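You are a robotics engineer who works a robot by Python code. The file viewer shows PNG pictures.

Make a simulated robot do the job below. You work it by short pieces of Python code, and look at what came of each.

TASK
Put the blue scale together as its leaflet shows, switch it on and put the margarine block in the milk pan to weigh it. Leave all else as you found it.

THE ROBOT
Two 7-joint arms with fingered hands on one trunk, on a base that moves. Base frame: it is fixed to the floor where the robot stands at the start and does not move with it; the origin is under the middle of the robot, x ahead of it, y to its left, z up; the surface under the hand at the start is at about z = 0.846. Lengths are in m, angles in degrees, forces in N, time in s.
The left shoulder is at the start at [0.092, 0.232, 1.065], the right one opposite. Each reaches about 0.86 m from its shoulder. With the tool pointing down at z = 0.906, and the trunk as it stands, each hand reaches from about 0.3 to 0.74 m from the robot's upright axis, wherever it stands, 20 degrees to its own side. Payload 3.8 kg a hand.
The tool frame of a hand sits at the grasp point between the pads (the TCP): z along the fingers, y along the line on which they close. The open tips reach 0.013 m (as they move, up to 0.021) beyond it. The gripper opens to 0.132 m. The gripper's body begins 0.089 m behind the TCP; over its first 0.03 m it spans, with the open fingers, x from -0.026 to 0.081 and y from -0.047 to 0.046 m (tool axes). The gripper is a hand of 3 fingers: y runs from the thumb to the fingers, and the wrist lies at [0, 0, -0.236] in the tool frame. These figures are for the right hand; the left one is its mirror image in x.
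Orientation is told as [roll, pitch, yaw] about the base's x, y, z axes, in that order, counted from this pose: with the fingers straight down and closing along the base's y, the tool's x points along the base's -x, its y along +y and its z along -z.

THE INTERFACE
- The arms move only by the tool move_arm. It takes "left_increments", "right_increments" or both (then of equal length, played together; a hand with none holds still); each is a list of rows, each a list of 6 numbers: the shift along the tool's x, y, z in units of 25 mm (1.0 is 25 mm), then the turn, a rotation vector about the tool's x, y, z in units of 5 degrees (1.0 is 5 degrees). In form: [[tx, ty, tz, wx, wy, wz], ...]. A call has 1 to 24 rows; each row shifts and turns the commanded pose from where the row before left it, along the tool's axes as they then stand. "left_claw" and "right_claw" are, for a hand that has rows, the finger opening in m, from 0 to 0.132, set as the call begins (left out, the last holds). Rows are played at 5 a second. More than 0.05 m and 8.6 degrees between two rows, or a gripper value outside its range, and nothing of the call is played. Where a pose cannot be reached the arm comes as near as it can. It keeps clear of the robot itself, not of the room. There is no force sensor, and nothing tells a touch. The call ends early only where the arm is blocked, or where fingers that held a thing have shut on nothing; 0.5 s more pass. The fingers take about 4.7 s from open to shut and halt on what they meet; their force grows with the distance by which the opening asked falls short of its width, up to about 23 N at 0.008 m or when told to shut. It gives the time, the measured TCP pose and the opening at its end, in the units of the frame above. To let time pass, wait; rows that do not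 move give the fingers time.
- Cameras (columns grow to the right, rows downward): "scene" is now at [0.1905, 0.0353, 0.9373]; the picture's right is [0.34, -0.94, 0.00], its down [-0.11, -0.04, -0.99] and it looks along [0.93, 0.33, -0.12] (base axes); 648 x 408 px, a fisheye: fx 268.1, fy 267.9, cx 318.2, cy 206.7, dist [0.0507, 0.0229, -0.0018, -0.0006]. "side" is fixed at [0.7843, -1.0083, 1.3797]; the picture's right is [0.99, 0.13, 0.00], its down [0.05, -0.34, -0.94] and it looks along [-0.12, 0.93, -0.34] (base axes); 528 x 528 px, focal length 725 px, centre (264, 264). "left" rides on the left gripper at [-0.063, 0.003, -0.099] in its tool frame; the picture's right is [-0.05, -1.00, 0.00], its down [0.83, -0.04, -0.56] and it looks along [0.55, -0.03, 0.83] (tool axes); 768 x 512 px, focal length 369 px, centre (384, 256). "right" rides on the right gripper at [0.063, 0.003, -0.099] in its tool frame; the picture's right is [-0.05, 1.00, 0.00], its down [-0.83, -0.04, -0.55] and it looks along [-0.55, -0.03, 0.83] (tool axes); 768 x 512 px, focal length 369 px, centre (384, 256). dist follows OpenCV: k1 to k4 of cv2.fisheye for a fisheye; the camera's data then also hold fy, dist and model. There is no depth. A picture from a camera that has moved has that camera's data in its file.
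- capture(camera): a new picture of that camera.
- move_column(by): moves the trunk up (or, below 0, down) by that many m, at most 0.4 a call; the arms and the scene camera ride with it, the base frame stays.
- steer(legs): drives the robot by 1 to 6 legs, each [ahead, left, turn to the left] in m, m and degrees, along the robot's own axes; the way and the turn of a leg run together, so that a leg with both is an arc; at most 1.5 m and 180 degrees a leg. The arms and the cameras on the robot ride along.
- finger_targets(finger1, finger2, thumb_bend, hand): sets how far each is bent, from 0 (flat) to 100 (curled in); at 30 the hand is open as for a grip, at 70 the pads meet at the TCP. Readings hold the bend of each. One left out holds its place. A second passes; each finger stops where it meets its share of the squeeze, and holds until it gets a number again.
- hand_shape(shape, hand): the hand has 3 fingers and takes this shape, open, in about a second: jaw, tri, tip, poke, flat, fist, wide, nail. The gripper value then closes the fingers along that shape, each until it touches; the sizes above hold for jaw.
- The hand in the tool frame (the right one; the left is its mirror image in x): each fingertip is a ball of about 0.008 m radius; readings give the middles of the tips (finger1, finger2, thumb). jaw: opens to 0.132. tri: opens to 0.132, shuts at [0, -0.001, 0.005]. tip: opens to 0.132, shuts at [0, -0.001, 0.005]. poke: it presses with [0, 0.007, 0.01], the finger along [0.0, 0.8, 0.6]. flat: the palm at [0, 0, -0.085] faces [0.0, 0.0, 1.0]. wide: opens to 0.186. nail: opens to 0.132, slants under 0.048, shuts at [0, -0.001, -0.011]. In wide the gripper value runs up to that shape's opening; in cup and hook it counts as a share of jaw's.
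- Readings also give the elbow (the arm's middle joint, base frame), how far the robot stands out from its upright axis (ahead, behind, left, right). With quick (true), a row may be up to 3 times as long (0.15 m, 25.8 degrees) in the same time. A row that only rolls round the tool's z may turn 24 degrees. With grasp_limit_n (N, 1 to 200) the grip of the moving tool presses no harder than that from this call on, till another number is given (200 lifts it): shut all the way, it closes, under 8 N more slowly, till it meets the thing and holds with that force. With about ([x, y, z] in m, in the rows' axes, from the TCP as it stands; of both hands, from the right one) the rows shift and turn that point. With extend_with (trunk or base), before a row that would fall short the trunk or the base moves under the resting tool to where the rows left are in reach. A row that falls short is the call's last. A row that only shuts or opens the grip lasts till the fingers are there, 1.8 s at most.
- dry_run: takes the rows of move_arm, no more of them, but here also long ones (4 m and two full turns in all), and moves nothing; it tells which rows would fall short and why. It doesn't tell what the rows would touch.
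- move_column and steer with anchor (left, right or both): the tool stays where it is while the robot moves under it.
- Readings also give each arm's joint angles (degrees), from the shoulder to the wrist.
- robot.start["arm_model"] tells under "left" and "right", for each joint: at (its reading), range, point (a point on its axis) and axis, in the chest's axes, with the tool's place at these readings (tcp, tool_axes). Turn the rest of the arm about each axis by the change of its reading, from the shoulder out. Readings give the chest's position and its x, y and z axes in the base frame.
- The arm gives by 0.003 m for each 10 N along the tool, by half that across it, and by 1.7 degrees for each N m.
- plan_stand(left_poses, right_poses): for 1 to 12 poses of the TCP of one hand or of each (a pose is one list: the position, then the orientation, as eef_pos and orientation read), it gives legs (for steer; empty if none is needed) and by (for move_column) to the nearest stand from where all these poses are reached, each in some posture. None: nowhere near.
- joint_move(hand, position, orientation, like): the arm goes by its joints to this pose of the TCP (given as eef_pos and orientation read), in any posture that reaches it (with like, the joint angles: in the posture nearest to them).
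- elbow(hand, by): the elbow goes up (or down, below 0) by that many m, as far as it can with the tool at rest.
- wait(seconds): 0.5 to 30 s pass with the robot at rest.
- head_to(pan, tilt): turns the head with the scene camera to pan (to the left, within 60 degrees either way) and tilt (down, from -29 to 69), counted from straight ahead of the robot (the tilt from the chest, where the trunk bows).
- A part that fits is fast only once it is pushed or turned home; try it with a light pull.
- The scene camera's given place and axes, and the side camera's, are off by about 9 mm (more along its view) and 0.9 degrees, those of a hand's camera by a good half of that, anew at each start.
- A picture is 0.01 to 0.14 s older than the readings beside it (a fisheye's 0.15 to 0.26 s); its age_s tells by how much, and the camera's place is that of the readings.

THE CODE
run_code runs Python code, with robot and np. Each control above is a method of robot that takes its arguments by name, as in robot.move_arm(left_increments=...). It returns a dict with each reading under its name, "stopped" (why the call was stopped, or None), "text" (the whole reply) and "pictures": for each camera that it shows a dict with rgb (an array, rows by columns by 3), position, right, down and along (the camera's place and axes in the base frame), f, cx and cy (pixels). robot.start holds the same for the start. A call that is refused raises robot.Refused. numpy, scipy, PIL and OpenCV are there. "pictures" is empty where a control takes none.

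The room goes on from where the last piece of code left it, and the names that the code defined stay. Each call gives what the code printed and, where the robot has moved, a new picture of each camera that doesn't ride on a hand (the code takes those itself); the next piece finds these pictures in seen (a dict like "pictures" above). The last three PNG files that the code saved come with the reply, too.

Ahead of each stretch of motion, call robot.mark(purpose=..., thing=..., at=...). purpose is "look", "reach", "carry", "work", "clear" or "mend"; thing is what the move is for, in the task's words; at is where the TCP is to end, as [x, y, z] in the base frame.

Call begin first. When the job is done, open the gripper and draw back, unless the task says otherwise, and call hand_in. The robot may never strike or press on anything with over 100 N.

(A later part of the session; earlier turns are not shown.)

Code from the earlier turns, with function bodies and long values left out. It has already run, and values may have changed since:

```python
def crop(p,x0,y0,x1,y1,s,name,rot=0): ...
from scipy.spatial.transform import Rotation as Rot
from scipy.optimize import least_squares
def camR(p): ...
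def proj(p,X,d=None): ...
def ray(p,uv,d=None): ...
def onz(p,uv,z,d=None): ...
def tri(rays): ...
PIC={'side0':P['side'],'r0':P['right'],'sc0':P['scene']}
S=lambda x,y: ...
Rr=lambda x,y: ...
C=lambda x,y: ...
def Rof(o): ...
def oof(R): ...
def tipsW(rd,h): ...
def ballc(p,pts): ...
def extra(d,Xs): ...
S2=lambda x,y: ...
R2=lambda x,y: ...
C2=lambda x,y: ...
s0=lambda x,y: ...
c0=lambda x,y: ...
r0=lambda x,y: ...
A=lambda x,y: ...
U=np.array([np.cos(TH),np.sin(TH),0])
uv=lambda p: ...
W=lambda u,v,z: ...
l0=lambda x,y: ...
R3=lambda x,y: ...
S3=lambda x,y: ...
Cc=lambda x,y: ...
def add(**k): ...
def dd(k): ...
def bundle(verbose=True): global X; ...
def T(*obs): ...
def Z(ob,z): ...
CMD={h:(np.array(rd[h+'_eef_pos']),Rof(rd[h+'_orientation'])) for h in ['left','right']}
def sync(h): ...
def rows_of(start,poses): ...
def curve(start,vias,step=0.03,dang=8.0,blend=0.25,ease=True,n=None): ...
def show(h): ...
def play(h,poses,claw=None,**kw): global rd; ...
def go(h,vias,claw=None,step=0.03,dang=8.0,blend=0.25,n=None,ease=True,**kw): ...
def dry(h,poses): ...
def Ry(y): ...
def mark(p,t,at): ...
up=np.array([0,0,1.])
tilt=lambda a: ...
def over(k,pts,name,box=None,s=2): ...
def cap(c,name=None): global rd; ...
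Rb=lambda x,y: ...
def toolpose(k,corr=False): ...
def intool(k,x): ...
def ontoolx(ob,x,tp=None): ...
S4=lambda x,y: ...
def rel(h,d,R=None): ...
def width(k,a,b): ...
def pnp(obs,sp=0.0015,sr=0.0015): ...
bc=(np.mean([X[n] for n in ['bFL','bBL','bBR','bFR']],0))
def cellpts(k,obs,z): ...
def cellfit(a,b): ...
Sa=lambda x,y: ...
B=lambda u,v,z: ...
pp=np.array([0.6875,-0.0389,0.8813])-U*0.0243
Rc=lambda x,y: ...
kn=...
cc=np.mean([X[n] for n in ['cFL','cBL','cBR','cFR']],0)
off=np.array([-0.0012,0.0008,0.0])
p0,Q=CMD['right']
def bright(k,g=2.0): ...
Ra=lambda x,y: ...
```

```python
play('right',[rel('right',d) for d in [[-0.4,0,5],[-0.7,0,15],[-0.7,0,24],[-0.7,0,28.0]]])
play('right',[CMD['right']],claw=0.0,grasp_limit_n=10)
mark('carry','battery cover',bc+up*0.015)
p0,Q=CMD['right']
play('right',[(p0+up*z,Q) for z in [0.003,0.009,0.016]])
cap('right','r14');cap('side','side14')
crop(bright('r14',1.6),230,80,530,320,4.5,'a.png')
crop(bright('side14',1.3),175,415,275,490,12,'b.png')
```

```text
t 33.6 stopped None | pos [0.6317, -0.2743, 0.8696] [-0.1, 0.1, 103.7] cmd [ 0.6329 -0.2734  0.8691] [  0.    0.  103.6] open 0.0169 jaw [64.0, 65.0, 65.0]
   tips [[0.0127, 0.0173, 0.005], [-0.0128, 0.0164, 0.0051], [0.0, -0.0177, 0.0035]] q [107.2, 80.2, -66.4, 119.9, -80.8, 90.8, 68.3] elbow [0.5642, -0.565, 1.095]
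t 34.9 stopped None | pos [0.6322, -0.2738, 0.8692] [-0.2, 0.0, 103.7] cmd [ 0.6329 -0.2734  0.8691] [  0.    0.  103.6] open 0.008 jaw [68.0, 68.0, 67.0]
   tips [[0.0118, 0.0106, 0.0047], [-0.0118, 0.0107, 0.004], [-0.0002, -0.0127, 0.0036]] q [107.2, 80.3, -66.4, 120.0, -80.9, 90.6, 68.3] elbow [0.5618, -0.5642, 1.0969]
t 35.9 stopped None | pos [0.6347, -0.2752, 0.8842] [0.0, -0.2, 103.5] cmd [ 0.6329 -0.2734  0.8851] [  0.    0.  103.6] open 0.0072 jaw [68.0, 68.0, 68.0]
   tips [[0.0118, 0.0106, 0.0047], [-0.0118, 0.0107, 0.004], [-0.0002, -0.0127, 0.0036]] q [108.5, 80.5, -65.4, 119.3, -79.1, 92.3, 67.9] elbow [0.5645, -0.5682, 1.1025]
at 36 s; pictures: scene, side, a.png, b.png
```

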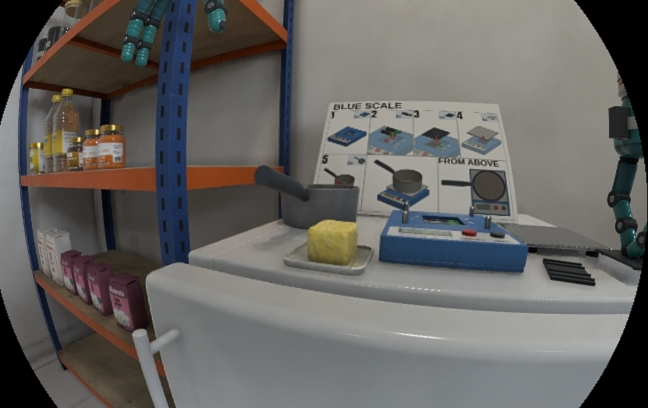

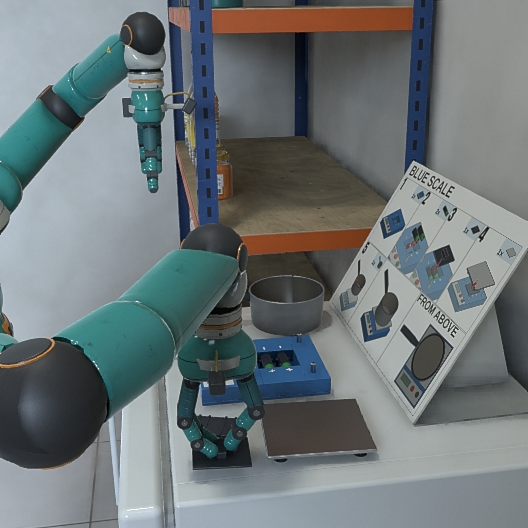

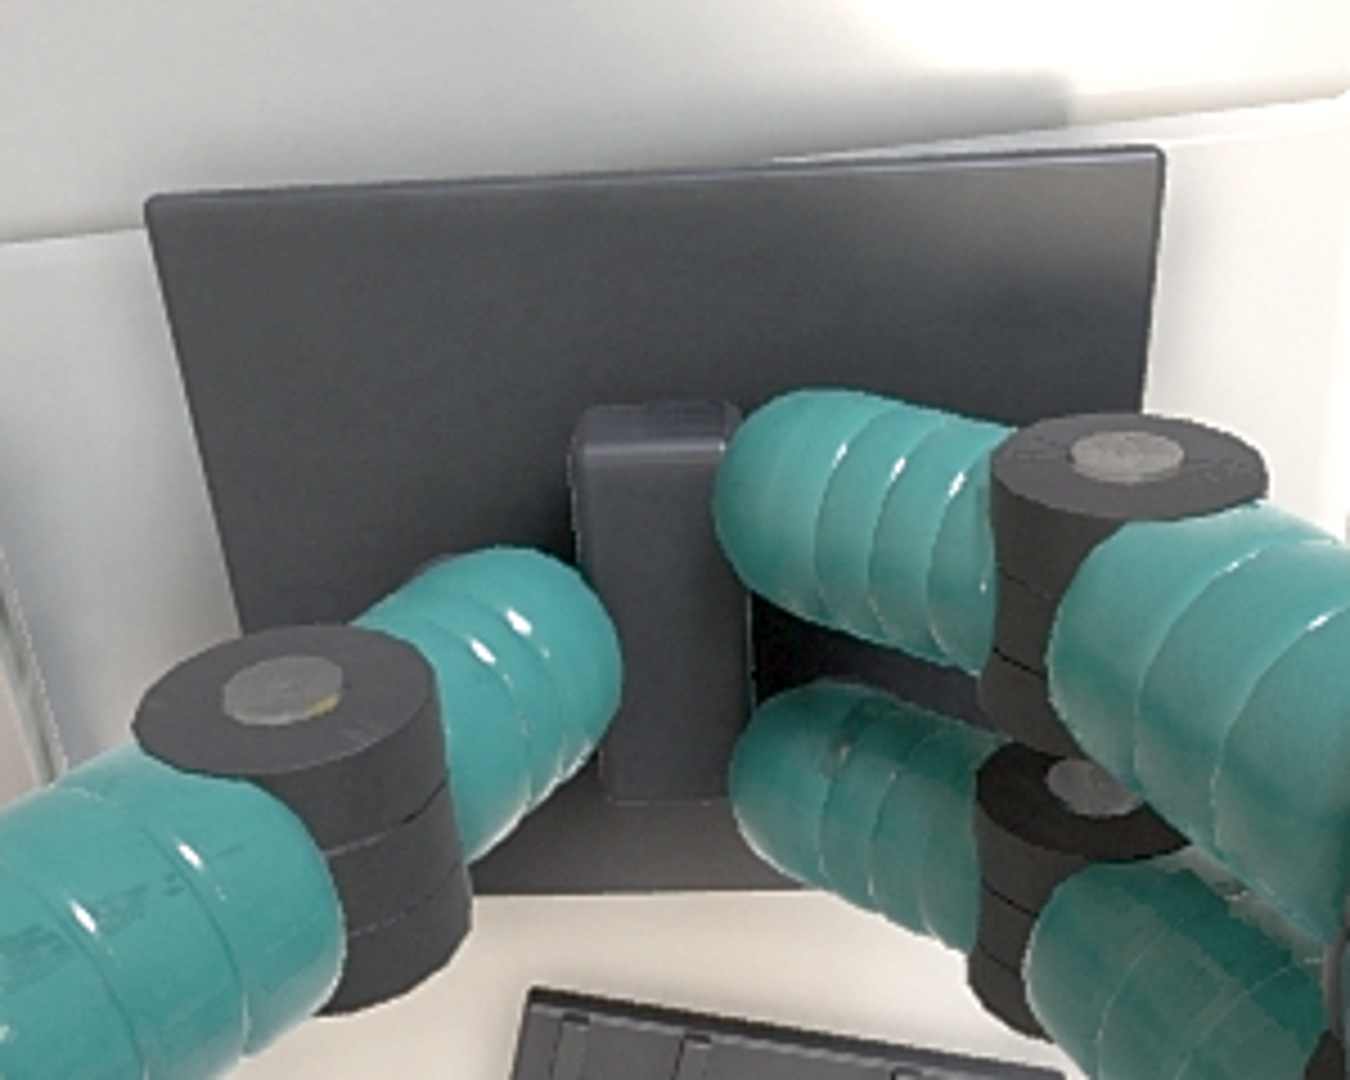

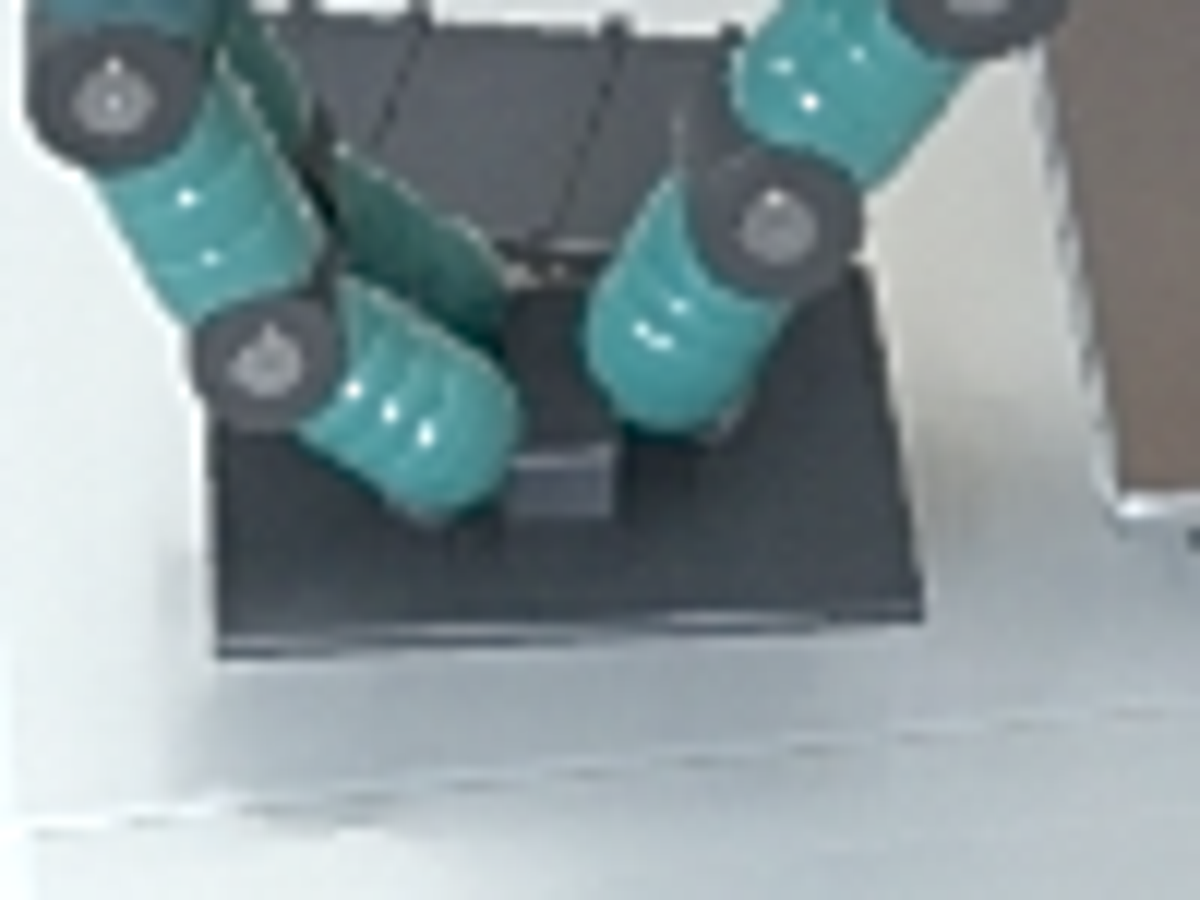

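```python
Ra=lambda x,y:('r14',(230+x/4.5,80+y/4.5))
def toolz(ob,z):
    k=ob[0];tp=toolpose(k,True);t,v=ray(PIC[k],ob[1],dd(k)); t=tp[1].T@(t-tp[0]);v=tp[1].T@v; return (t+v*(z/1000-t[2])/v[2])*1000
for z in [12.5,13.5]: print([toolz(o,z) for o in [Ra(144,207),Ra(1166,156),Ra(475,894),Ra(830,889)]])
Q=Ry(106.6); tgt=bc+up*0.027+np.array([0.0005,0.0005,0])
p0,Q0=CMD['right']
go('right',[(p0+np.array([0.003,0.02,0.043]),Ry(104)),(tgt+np.array([0.0,-0.015,0.021]),Q),(tgt,Q)],step=0.03,blend=0.2)
cap('right','r15');cap('side','side15')
crop(bright('r15',1.3),130,0,610,400,3,'a.png')
over('side15',[],'b.png',(225,310,335,400),10)
```

```text
[array([ 32.0452, -33.9561,  12.5   ]), array([31.7121, 34.0777, 12.5   ]), array([-26.4444, -19.0737,  12.5   ]), array([-27.4156,  11.477 ,  12.5   ])]
[array([ 31.8104, -34.2985,  13.5   ]), array([31.4743, 34.3299, 13.5   ]), array([-27.1905, -19.286 ,  13.5   ]), array([-28.1702,  11.5317,  13.5   ])]
t 38.5 stopped None | pos [0.6778, -0.0458, 0.907] [0.0, 0.0, 106.3] cmd [ 0.6751 -0.0437  0.9072] [  0.    0.  106.6] open 0.0071 jaw [68.0, 68.0, 68.0]
   tips [[0.0118, 0.0106, 0.0047], [-0.0118, 0.0107, 0.004], [-0.0002, -0.0127, 0.0036]] q [121.8, 38.8, -70.7, 77.3, -84.3, 97.3, 66.1] elbow [0.6091, -0.3339, 1.1008]
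at 39 s; pictures: scene, side, a.png, b.png
```

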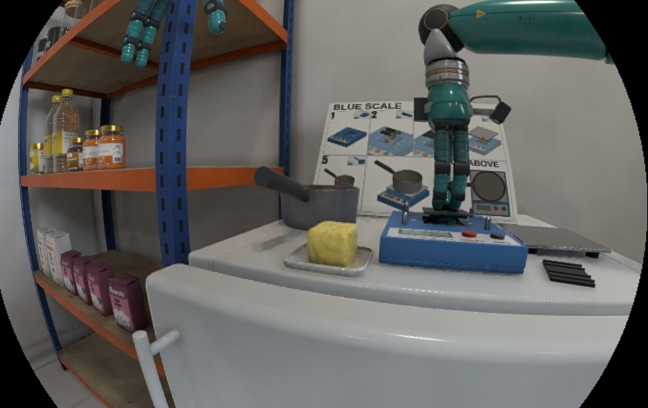

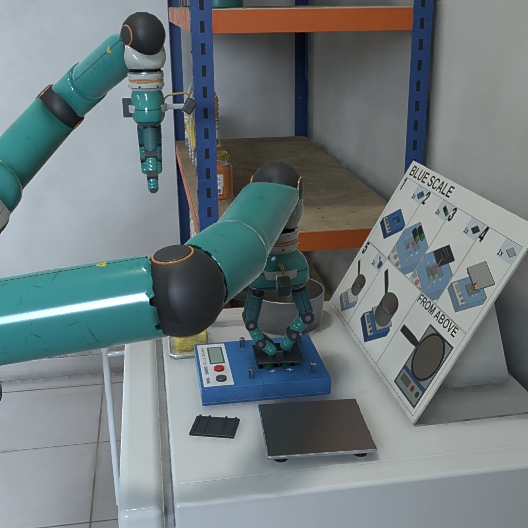

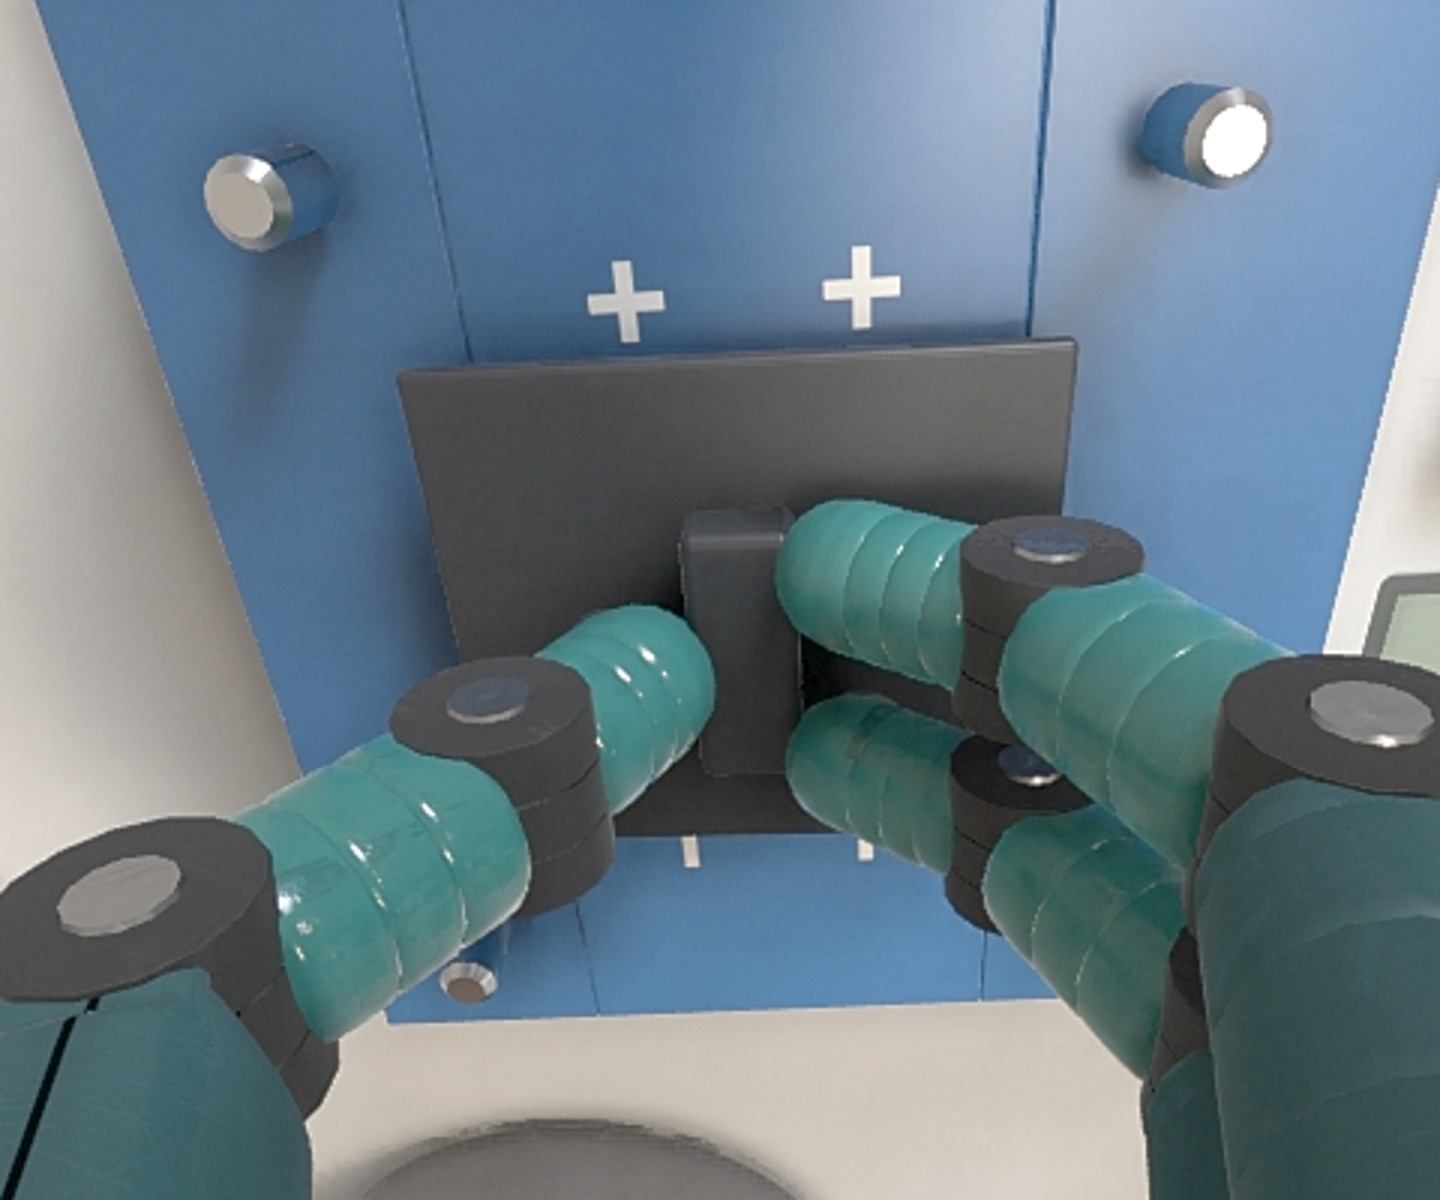

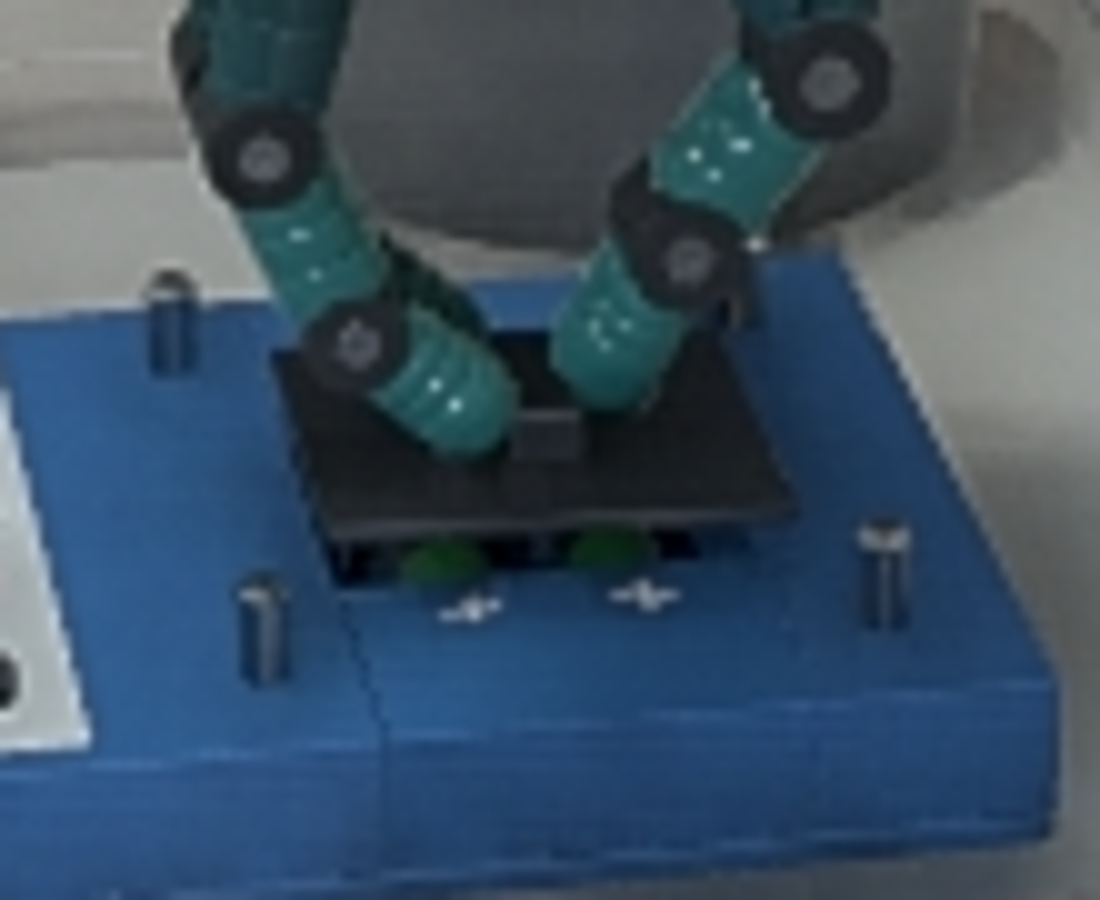

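```python
Ra=lambda x,y:('r15',(130+x/3,y/3)); Sa=lambda x,y:('side15',(225+x/10,310+y/10))
pnp([('pBR',Ra(242,208)),('pFR',Ra(1233,140)),('plus2',Ra(625.5,302)),('plus1',Ra(861.5,287)),('pBL',Ra(467,989)),('sBL',Ra(387,1024)),(B(-30.6,71.8,0),Ra(982,1001)),(B(30.6,71.8,0),Ra(598,1016))])
tp=toolpose('r15',True);print(tp[0]-CMD['right'][0],oof(tp[1]))
def fitrigid(pts,lines,x0,prior=None):
    # pts: (local mm, obs); lines: (localA, localB, obs); pose in bay frame (u,v,z mm, rotvec deg)
    def Wd(x,l): 
        q=Rot.from_rotvec(np.radians(x[3:])).apply(l)+x[:3]; return B(*q)
    def f(x):
        r=[]
        for l,(k,q) in pts: r+=list((proj(PIC[k],Wd(x,l),dd(k))-q)/0.5)
        for a,b,(k,q) in lines:
            A_=proj(PIC[k],Wd(x,a),dd(k));B_=proj(PIC[k],Wd(x,b),dd(k));n_=np.array([B_[1]-A_[1],A_[0]-B_[0]]);r.append((q-A_)@n_/np.linalg.norm(n_)/0.5)
        return np.array(r+list(x[3:5]/3))
    s=least_squares(f,x0);print(s.x,np.abs(s.fun).max()*0.5);return s.x
a,b=34.4,30.1
xc=fitrigid([([a,-b,0],Ra(396,378)),([-a,-b,0],Ra(1078,344)),([-a,-b,0],Sa(325,521)),([a,-b,0],Sa(795,498)),([-a,b,0],Sa(271,353))],
 [([a,b,0],[-a,b,0],Ra(618,836)),([a,b,0],[-a,b,0],Ra(850,832.5)),([a,b,0],[a,-b,0],Ra(461,662)),([-a,b,0],[-a,-b,0],Ra(1064,512))],np.array([0,0,14.,0,0,0]))
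```

```text
r15 [-0.3657 -0.2739 -0.3195] [-0.0126 -0.0007  0.0503] [0.9 0.1 0.3 0.2 0.3 1.  1.5 0.9]
[ 0.0011 -0.0013 -0.001 ] [  0.224   -0.0382 106.3968]
[ 1.4526 -2.8601 12.2875 -1.2596  1.8395 -0.0795] 0.6042935368465684
at 39 s; pictures: none, as the robot has not moved
```

```python
def corr(h,x,pivot):
    p0,Q=CMD[h]; dR=Rot.from_rotvec(-W(*np.radians(x[3:]))).as_matrix()
    return pivot+dR@(p0-pivot)-W(x[0],x[1],0)/1000,dR@Q
p1,Q1=corr('right',xc*[1,1,1,0.8,0.8,1],CMD['right'][0]-up*0.014)
play('right',[(p1-up*0.002,Q1),(p1-up*0.0045,Q1),(p1-up*0.0075,Q1),(p1-up*0.010,Q1)])
cap('right','r16');cap('side','side16')
crop(bright('r16',1.3),130,0,610,400,3,'a.png')
crop(bright('side16',1.3),225,310,335,400,10,'b.png')
```

```text
t 39.6 stopped None | pos [0.6744, -0.0443, 0.8978] [-1.5, -1.1, 106.9] cmd [ 0.6727 -0.0417  0.8972] [ -1.5  -1.  106.7] open 0.0072 jaw [68.0, 68.0, 68.0]
   tips [[0.0118, 0.0106, 0.0047], [-0.0118, 0.0107, 0.004], [-0.0002, -0.0127, 0.0036]] q [120.7, 39.8, -70.6, 80.5, -85.5, 95.1, 67.5] elbow [0.6109, -0.3406, 1.1002]
at 40 s; pictures: scene, side, a.png, b.png
```

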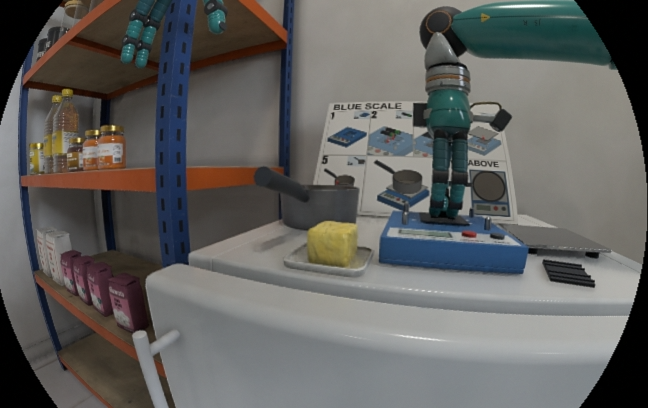

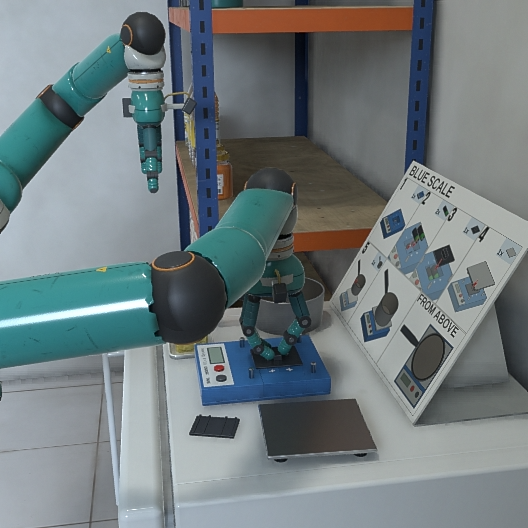

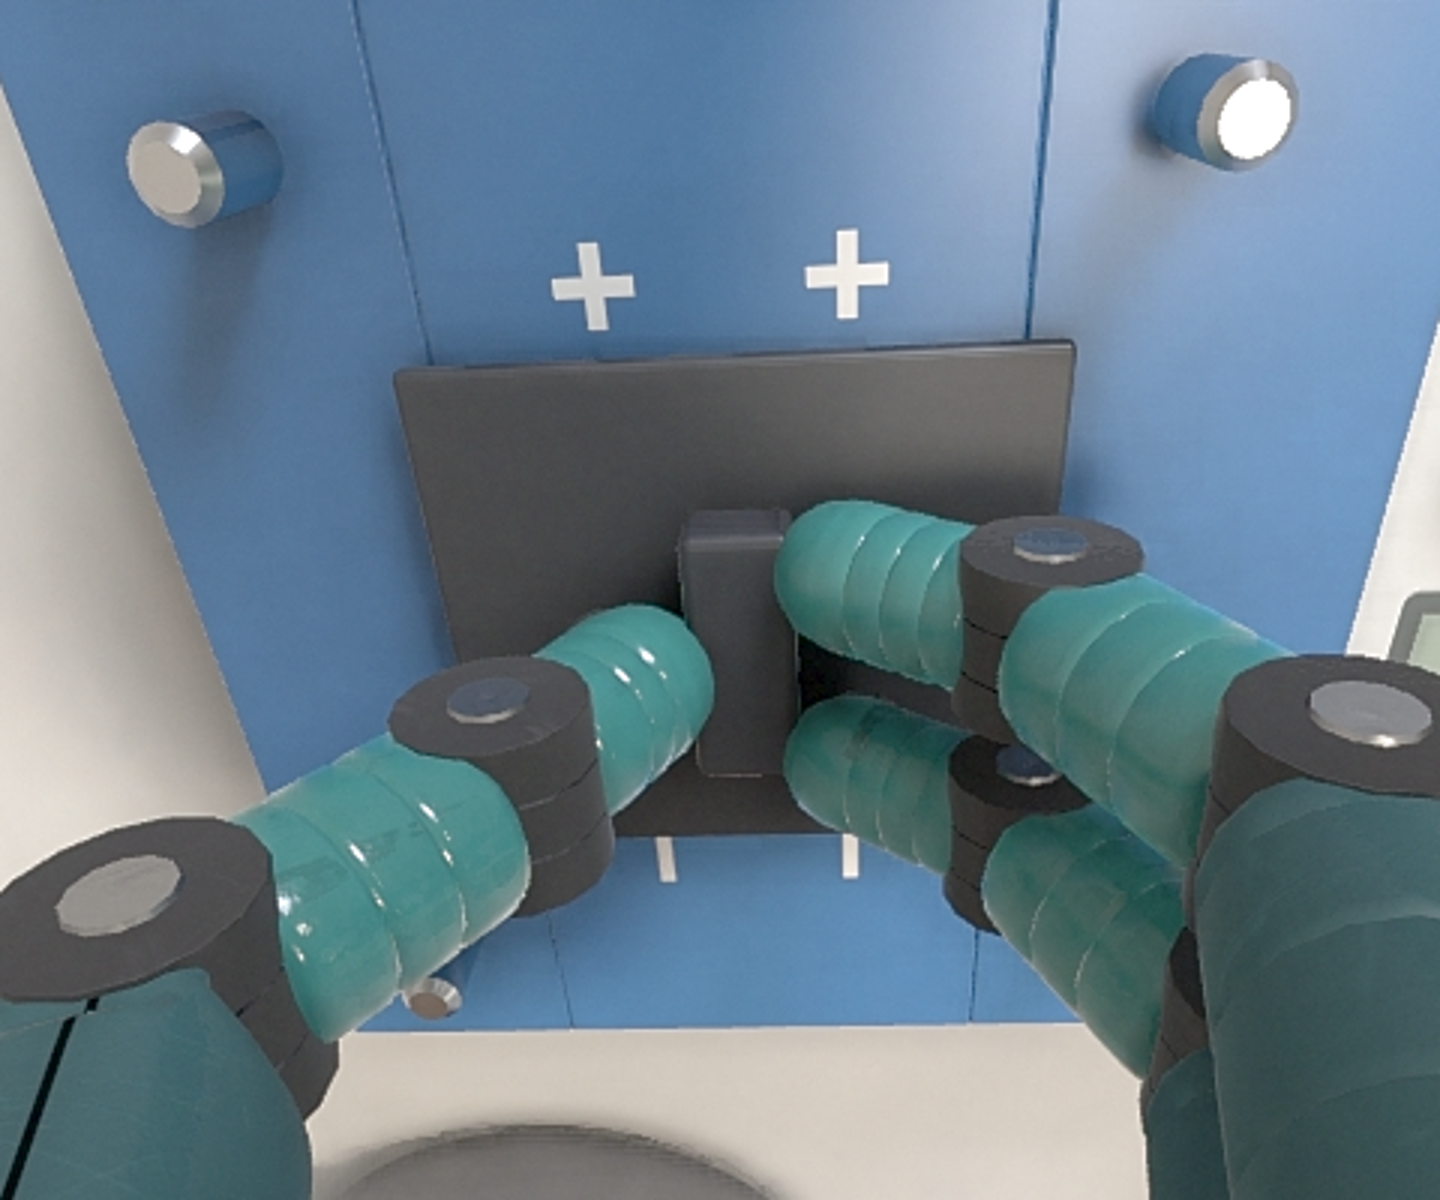

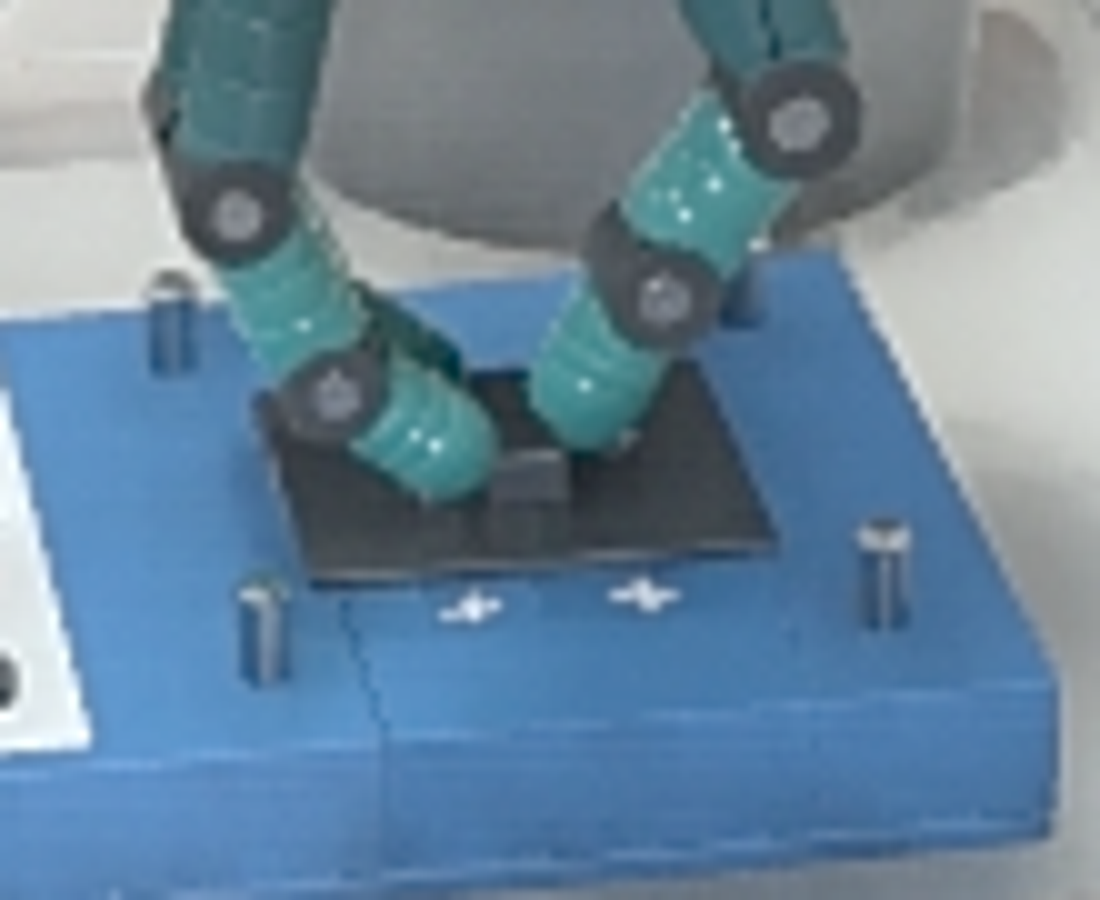

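```python
Ra=lambda x,y:('r16',(130+x/3,y/3)); Sa=lambda x,y:('side16',(225+x/10,310+y/10))
pnp([('pBR',Ra(166,178)),('pFR',Ra(1254,119)),('plus2',Ra(593,286.5)),('plus1',Ra(847,274.5)),('pBL',Ra(429,1005)),(B(-30.6,71.8,0),Ra(972,1024)),(B(30.6,71.8,0),Ra(571,1029))])
tp=toolpose('r16',True);print(tp[0]-CMD['right'][0],oof(tp[1]))
xc=fitrigid([([a,-b,0],Ra(392,378)),([-a,-b,0],Ra(1076,346)),([-a,-b,0],Sa(309,571)),([a,-b,0],Sa(777,536)),([-a,b,0],Sa(250,397)),([a,b,0],Sa(694,362))],
 [([a,b,0],[-a,b,0],Ra(618,837)),([a,b,0],[-a,b,0],Ra(850,833)),([a,b,0],[a,-b,0],Ra(457,662)),([-a,b,0],[-a,-b,0],Ra(1061,512))],np.array([0,0,4.,0,0,0]))
```

```text
r16 [ 0.5545  0.8262 -0.0252] [-0.0319  0.0007  0.0365] [0.3 0.3 0.4 0.1 0.5 1.6 1.3]
[ 0.0002 -0.0014  0.0009] [ -1.2379  -1.1453 106.9093]
[-0.6133  0.1535  4.3615 -0.3607  0.3031  0.2628] 0.668309890834744
at 40 s; pictures: none, as the robot has not moved
```

```python
p0,Q=CMD['right']; pcov=p0.copy()
mark('work','battery cover',p0-up*0.003)
play('right',[(p0+U*0.0003-up*z,Q) for z in [0.003,0.006,0.008]])
cap('right','r17');cap('side','side17')
crop(bright('r17',1.3),130,0,610,400,3,'a.png')
crop(bright('side17',1.3),225,310,335,400,10,'b.png')
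```

```text
t 40.7 stopped None | pos [0.675, -0.0441, 0.8961] [-1.8, -1.2, 106.8] cmd [ 0.6729 -0.0416  0.8892] [ -1.5  -1.  106.7] open 0.0077 jaw [69.0, 68.0, 68.0]
   tips [[0.0118, 0.0106, 0.0047], [-0.0118, 0.0107, 0.004], [-0.0002, -0.0127, 0.0036]] q [120.6, 39.8, -70.6, 80.7, -86.0, 94.8, 67.6] elbow [0.6105, -0.3428, 1.0975]
at 41 s; pictures: scene, side, a.png, b.png
```

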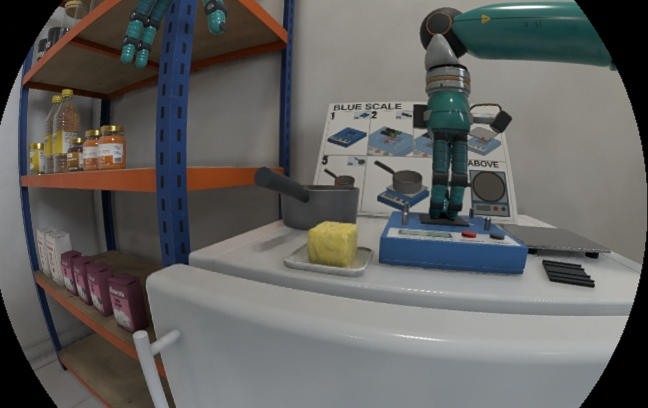

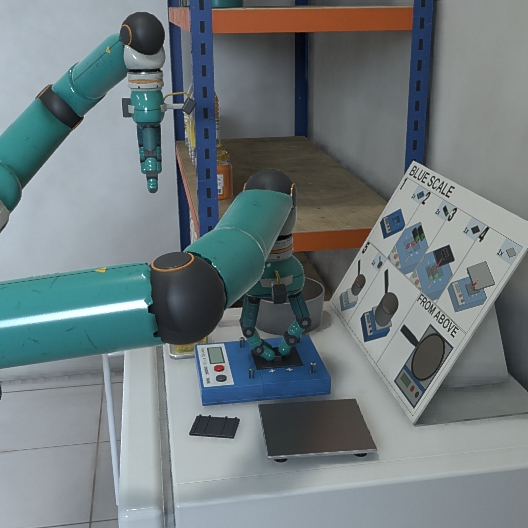

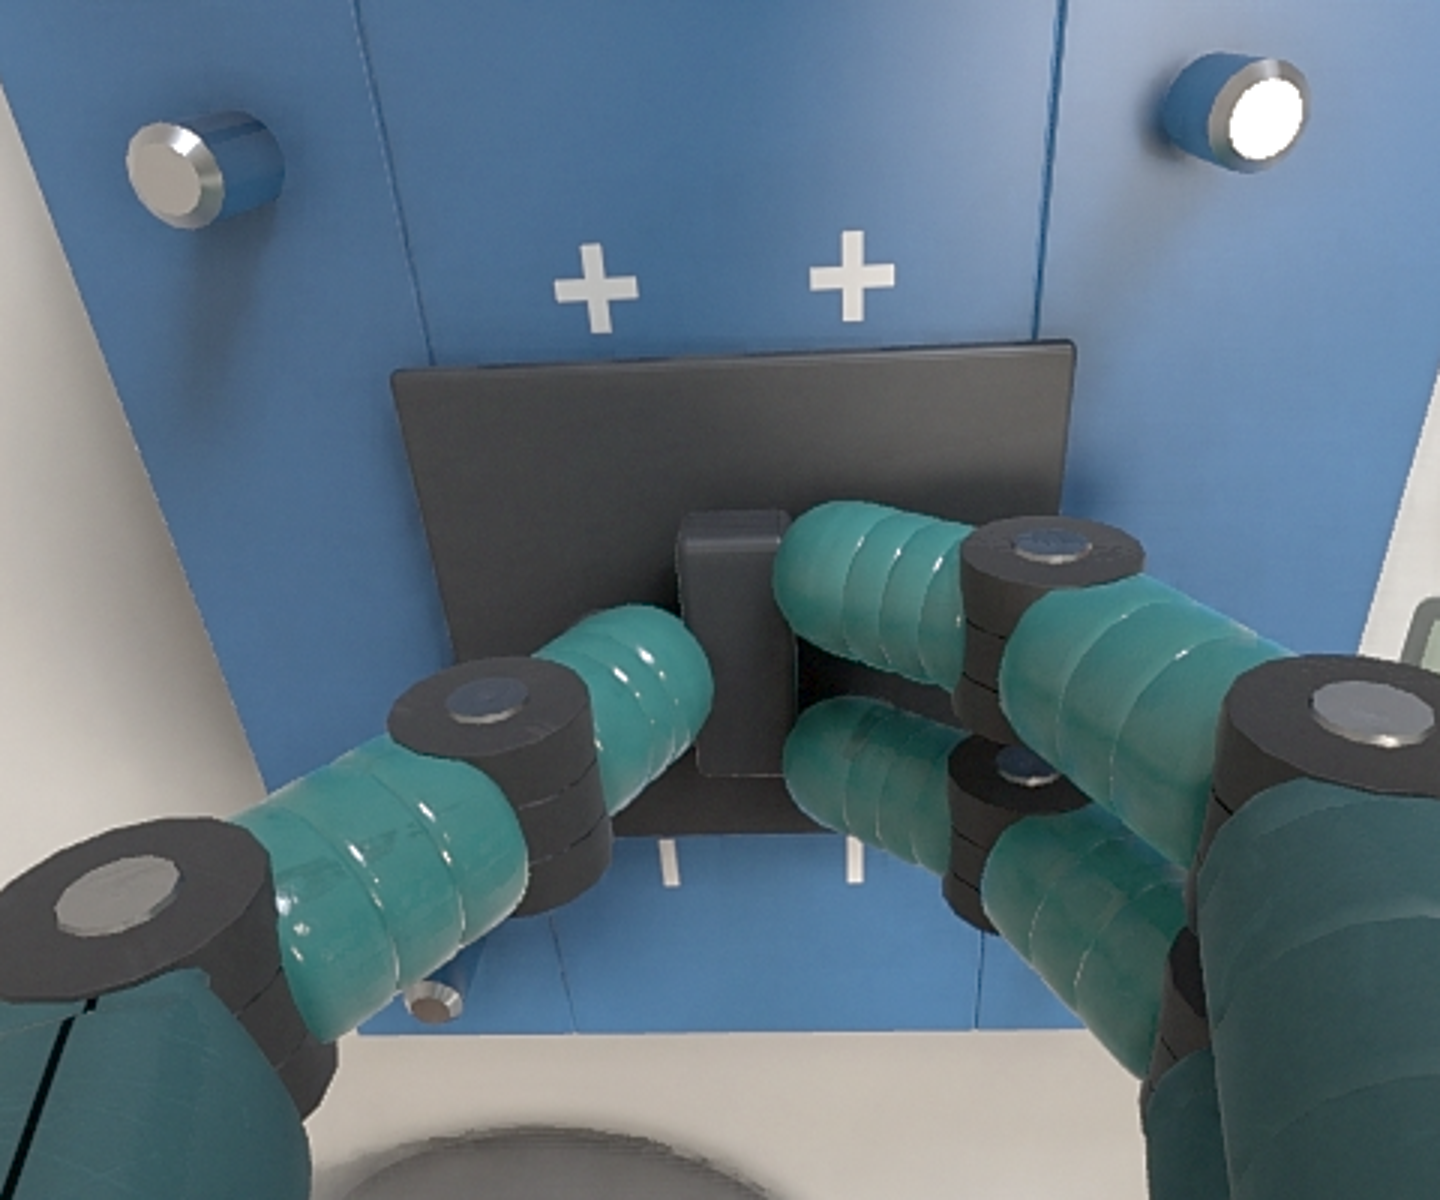

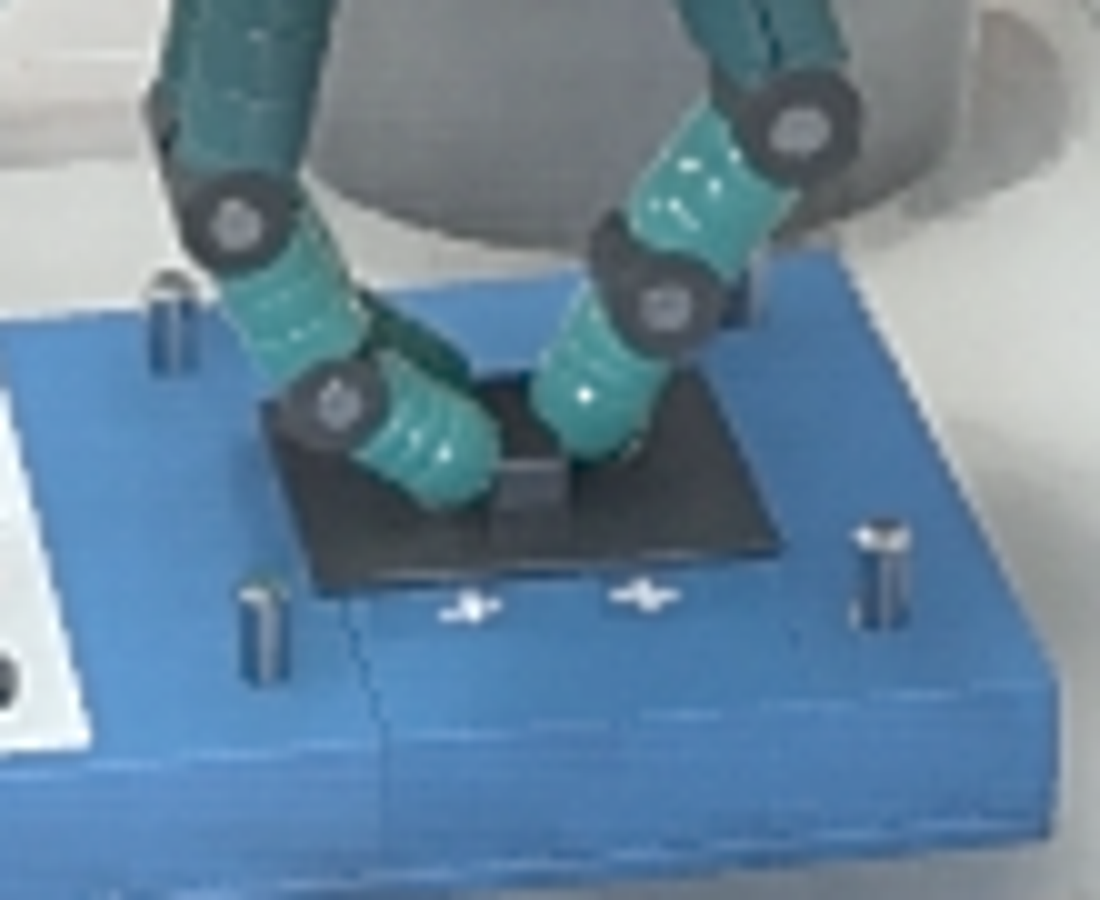

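```python
p0,Q=CMD['right']
play('right',[(p0+up*z,Q) for z in [0.005,0.008,0.0092]])
cap('right','r18');cap('side','side18')
crop(bright('r18',1.3),130,0,610,400,3,'a.png')
crop(bright('side18',1.3),225,310,335,400,10,'b.png')
```

```text
t 41.4 stopped None | pos [0.6753, -0.044, 0.8965] [-1.3, -0.9, 107.0] cmd [ 0.6729 -0.0416  0.8984] [ -1.5  -1.  106.7] open 0.0074 jaw [68.0, 68.0, 68.0]
   tips [[0.0118, 0.0106, 0.0047], [-0.0118, 0.0107, 0.004], [-0.0002, -0.0127, 0.0036]] q [120.7, 39.6, -70.6, 80.1, -85.6, 95.2, 67.3] elbow [0.6089, -0.3392, 1.095]
at 41 s; pictures: scene, side, a.png, b.png
```

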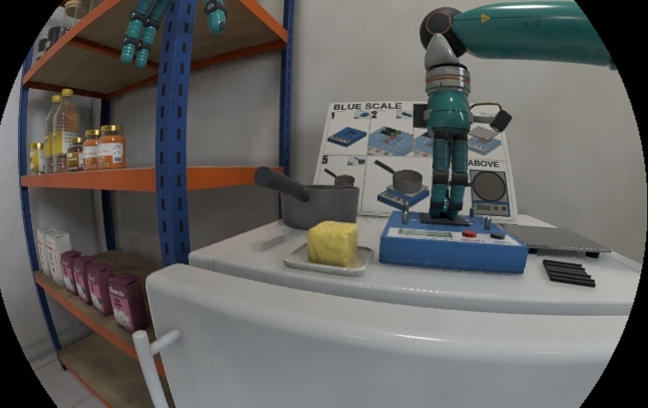

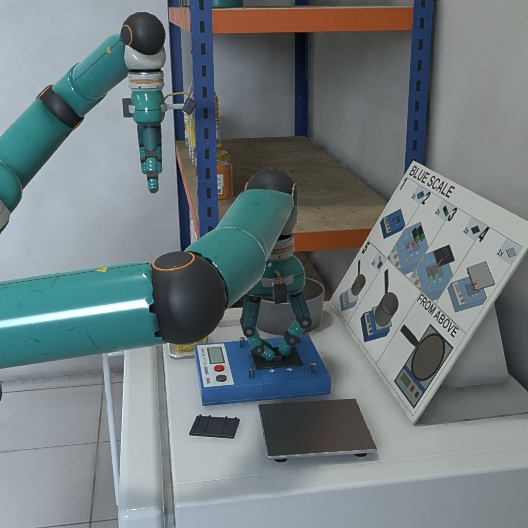

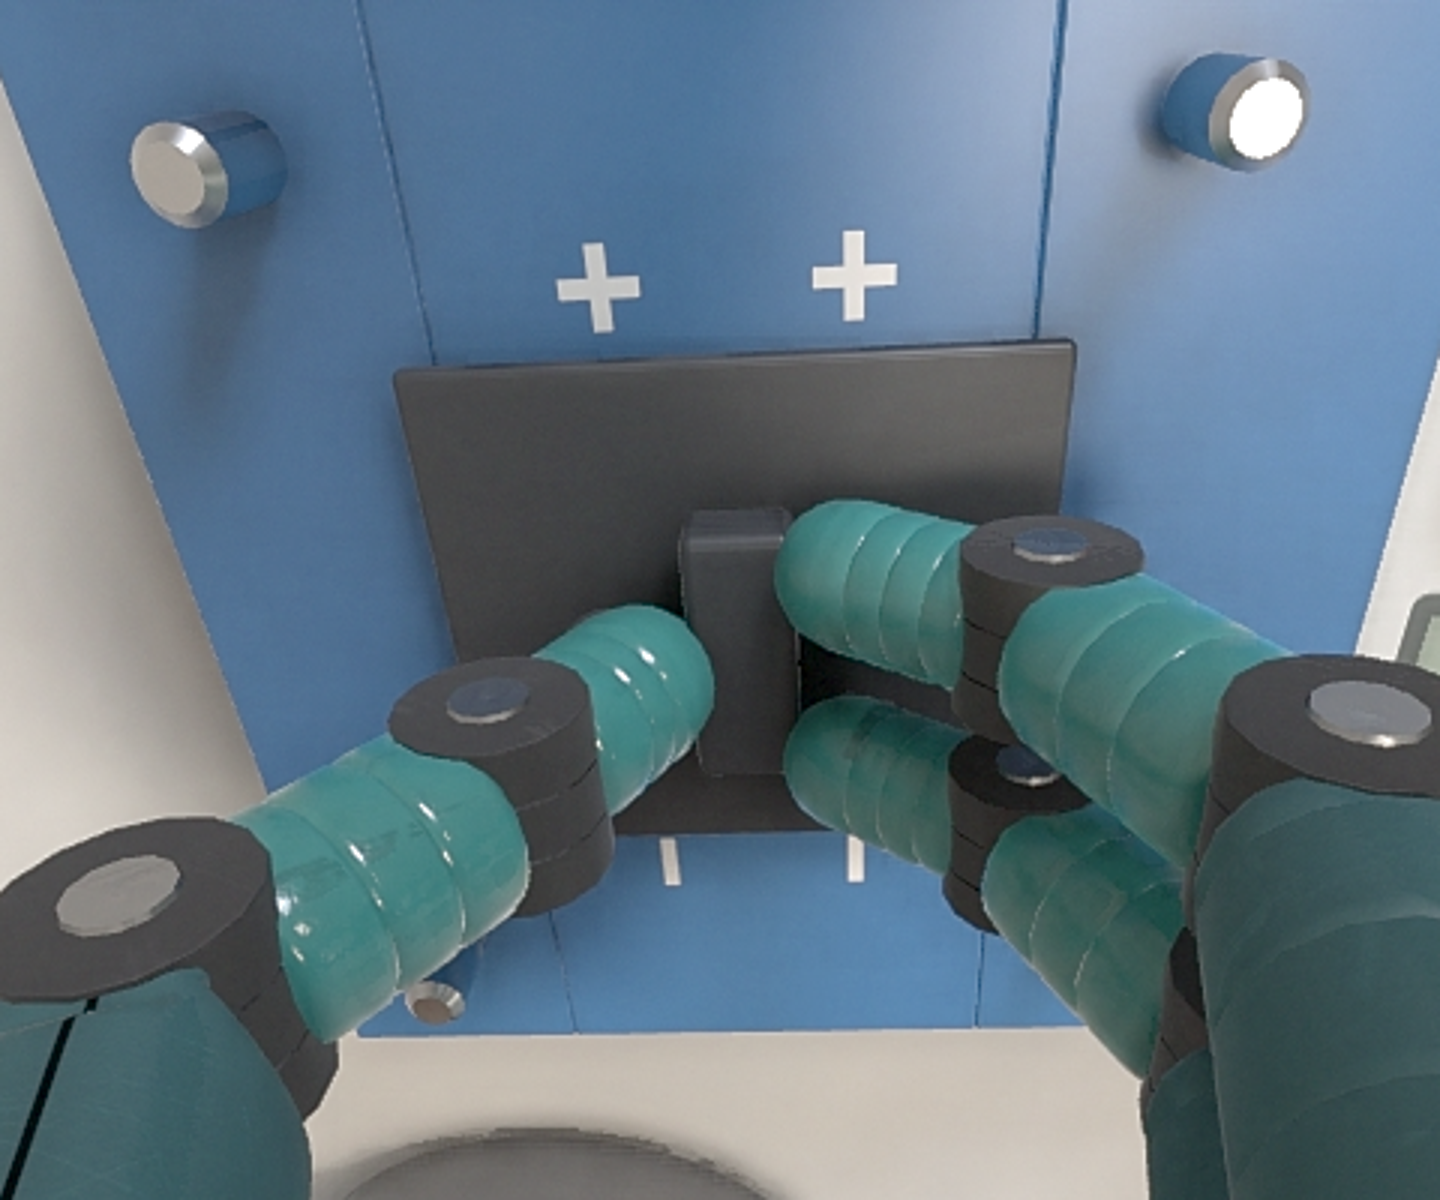

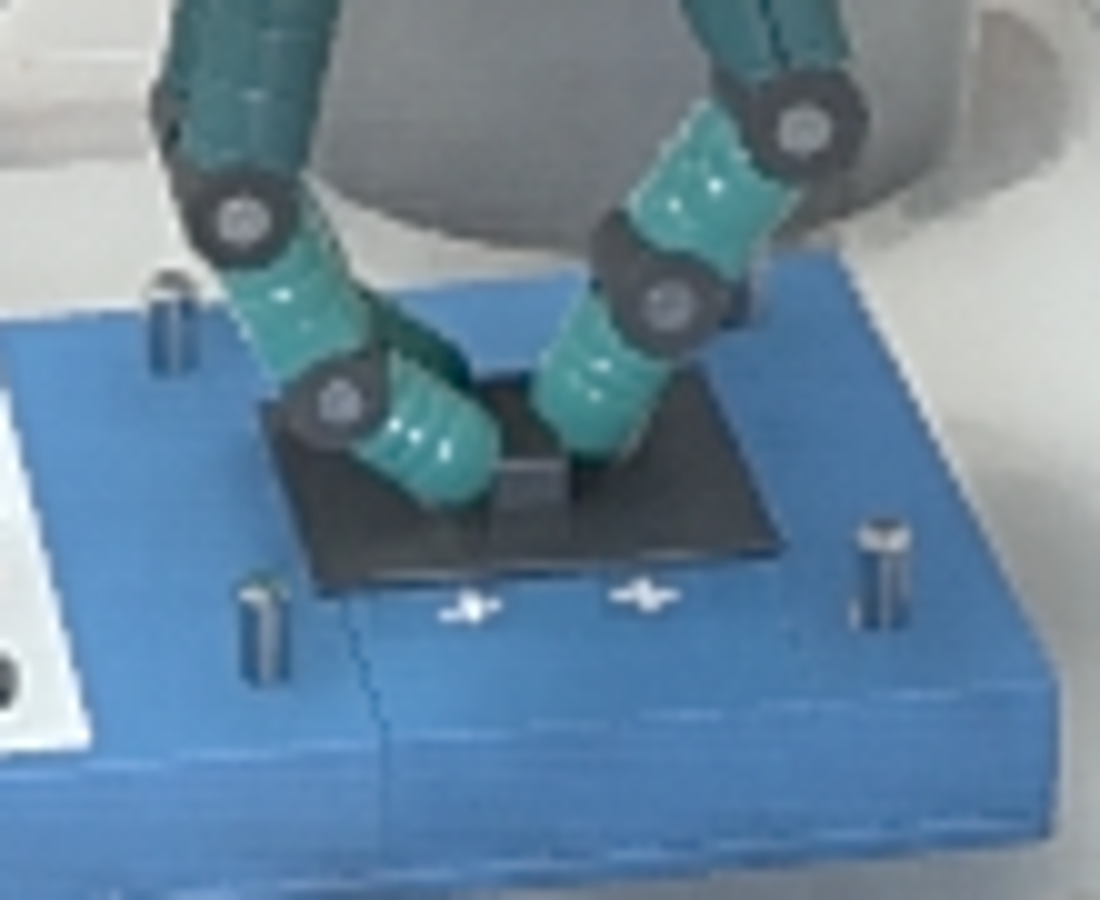

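```python
plc=np.mean([X[n] for n in ['plFL','plBL','plBR','plFR']],0); print(plc)
Rp=Rot.from_euler('z',13.15,degrees=True).as_matrix()
for ob in [S(655,1009),S(1052,983)]: print(Rp.T@(Z(ob,0.8502)-plc)*1000)
x,e=T(S(655,1000),('sc2',(530+760/12,190+795/12)));print(Rp.T@(x-plc)*1000,e)
crop(bright('sc2',1.5),505,215,625,265,12,'a.png')
crop(bright('side18',1.2),255,430,385,475,11,'b.png')
dry('right',[(CMD['right'][0]+up*0.03,Ry(110)),(plc+up*0.05,Ry(193.15)),(plc,Ry(193.15)),(plc+up*0.06,Ry(193.15)),(bc+up*0.05,Ry(106.6))])
```

```text
[ 0.742  -0.1971  0.8663]
[-50.1243 -49.6736 -16.0812]
[ 48.9346 -50.3957 -16.0812]
[-49.9331 -46.6053 -16.0865] [0.4, 0.3]
every row is in reach
right fingertips at the last pose, as now bent (base frame): [[0.668, -0.06, 0.925], [0.661, -0.037, 0.925], [0.688, -0.042, 0.926]]
at 41 s; pictures: scene, side, a.png, b.png
```

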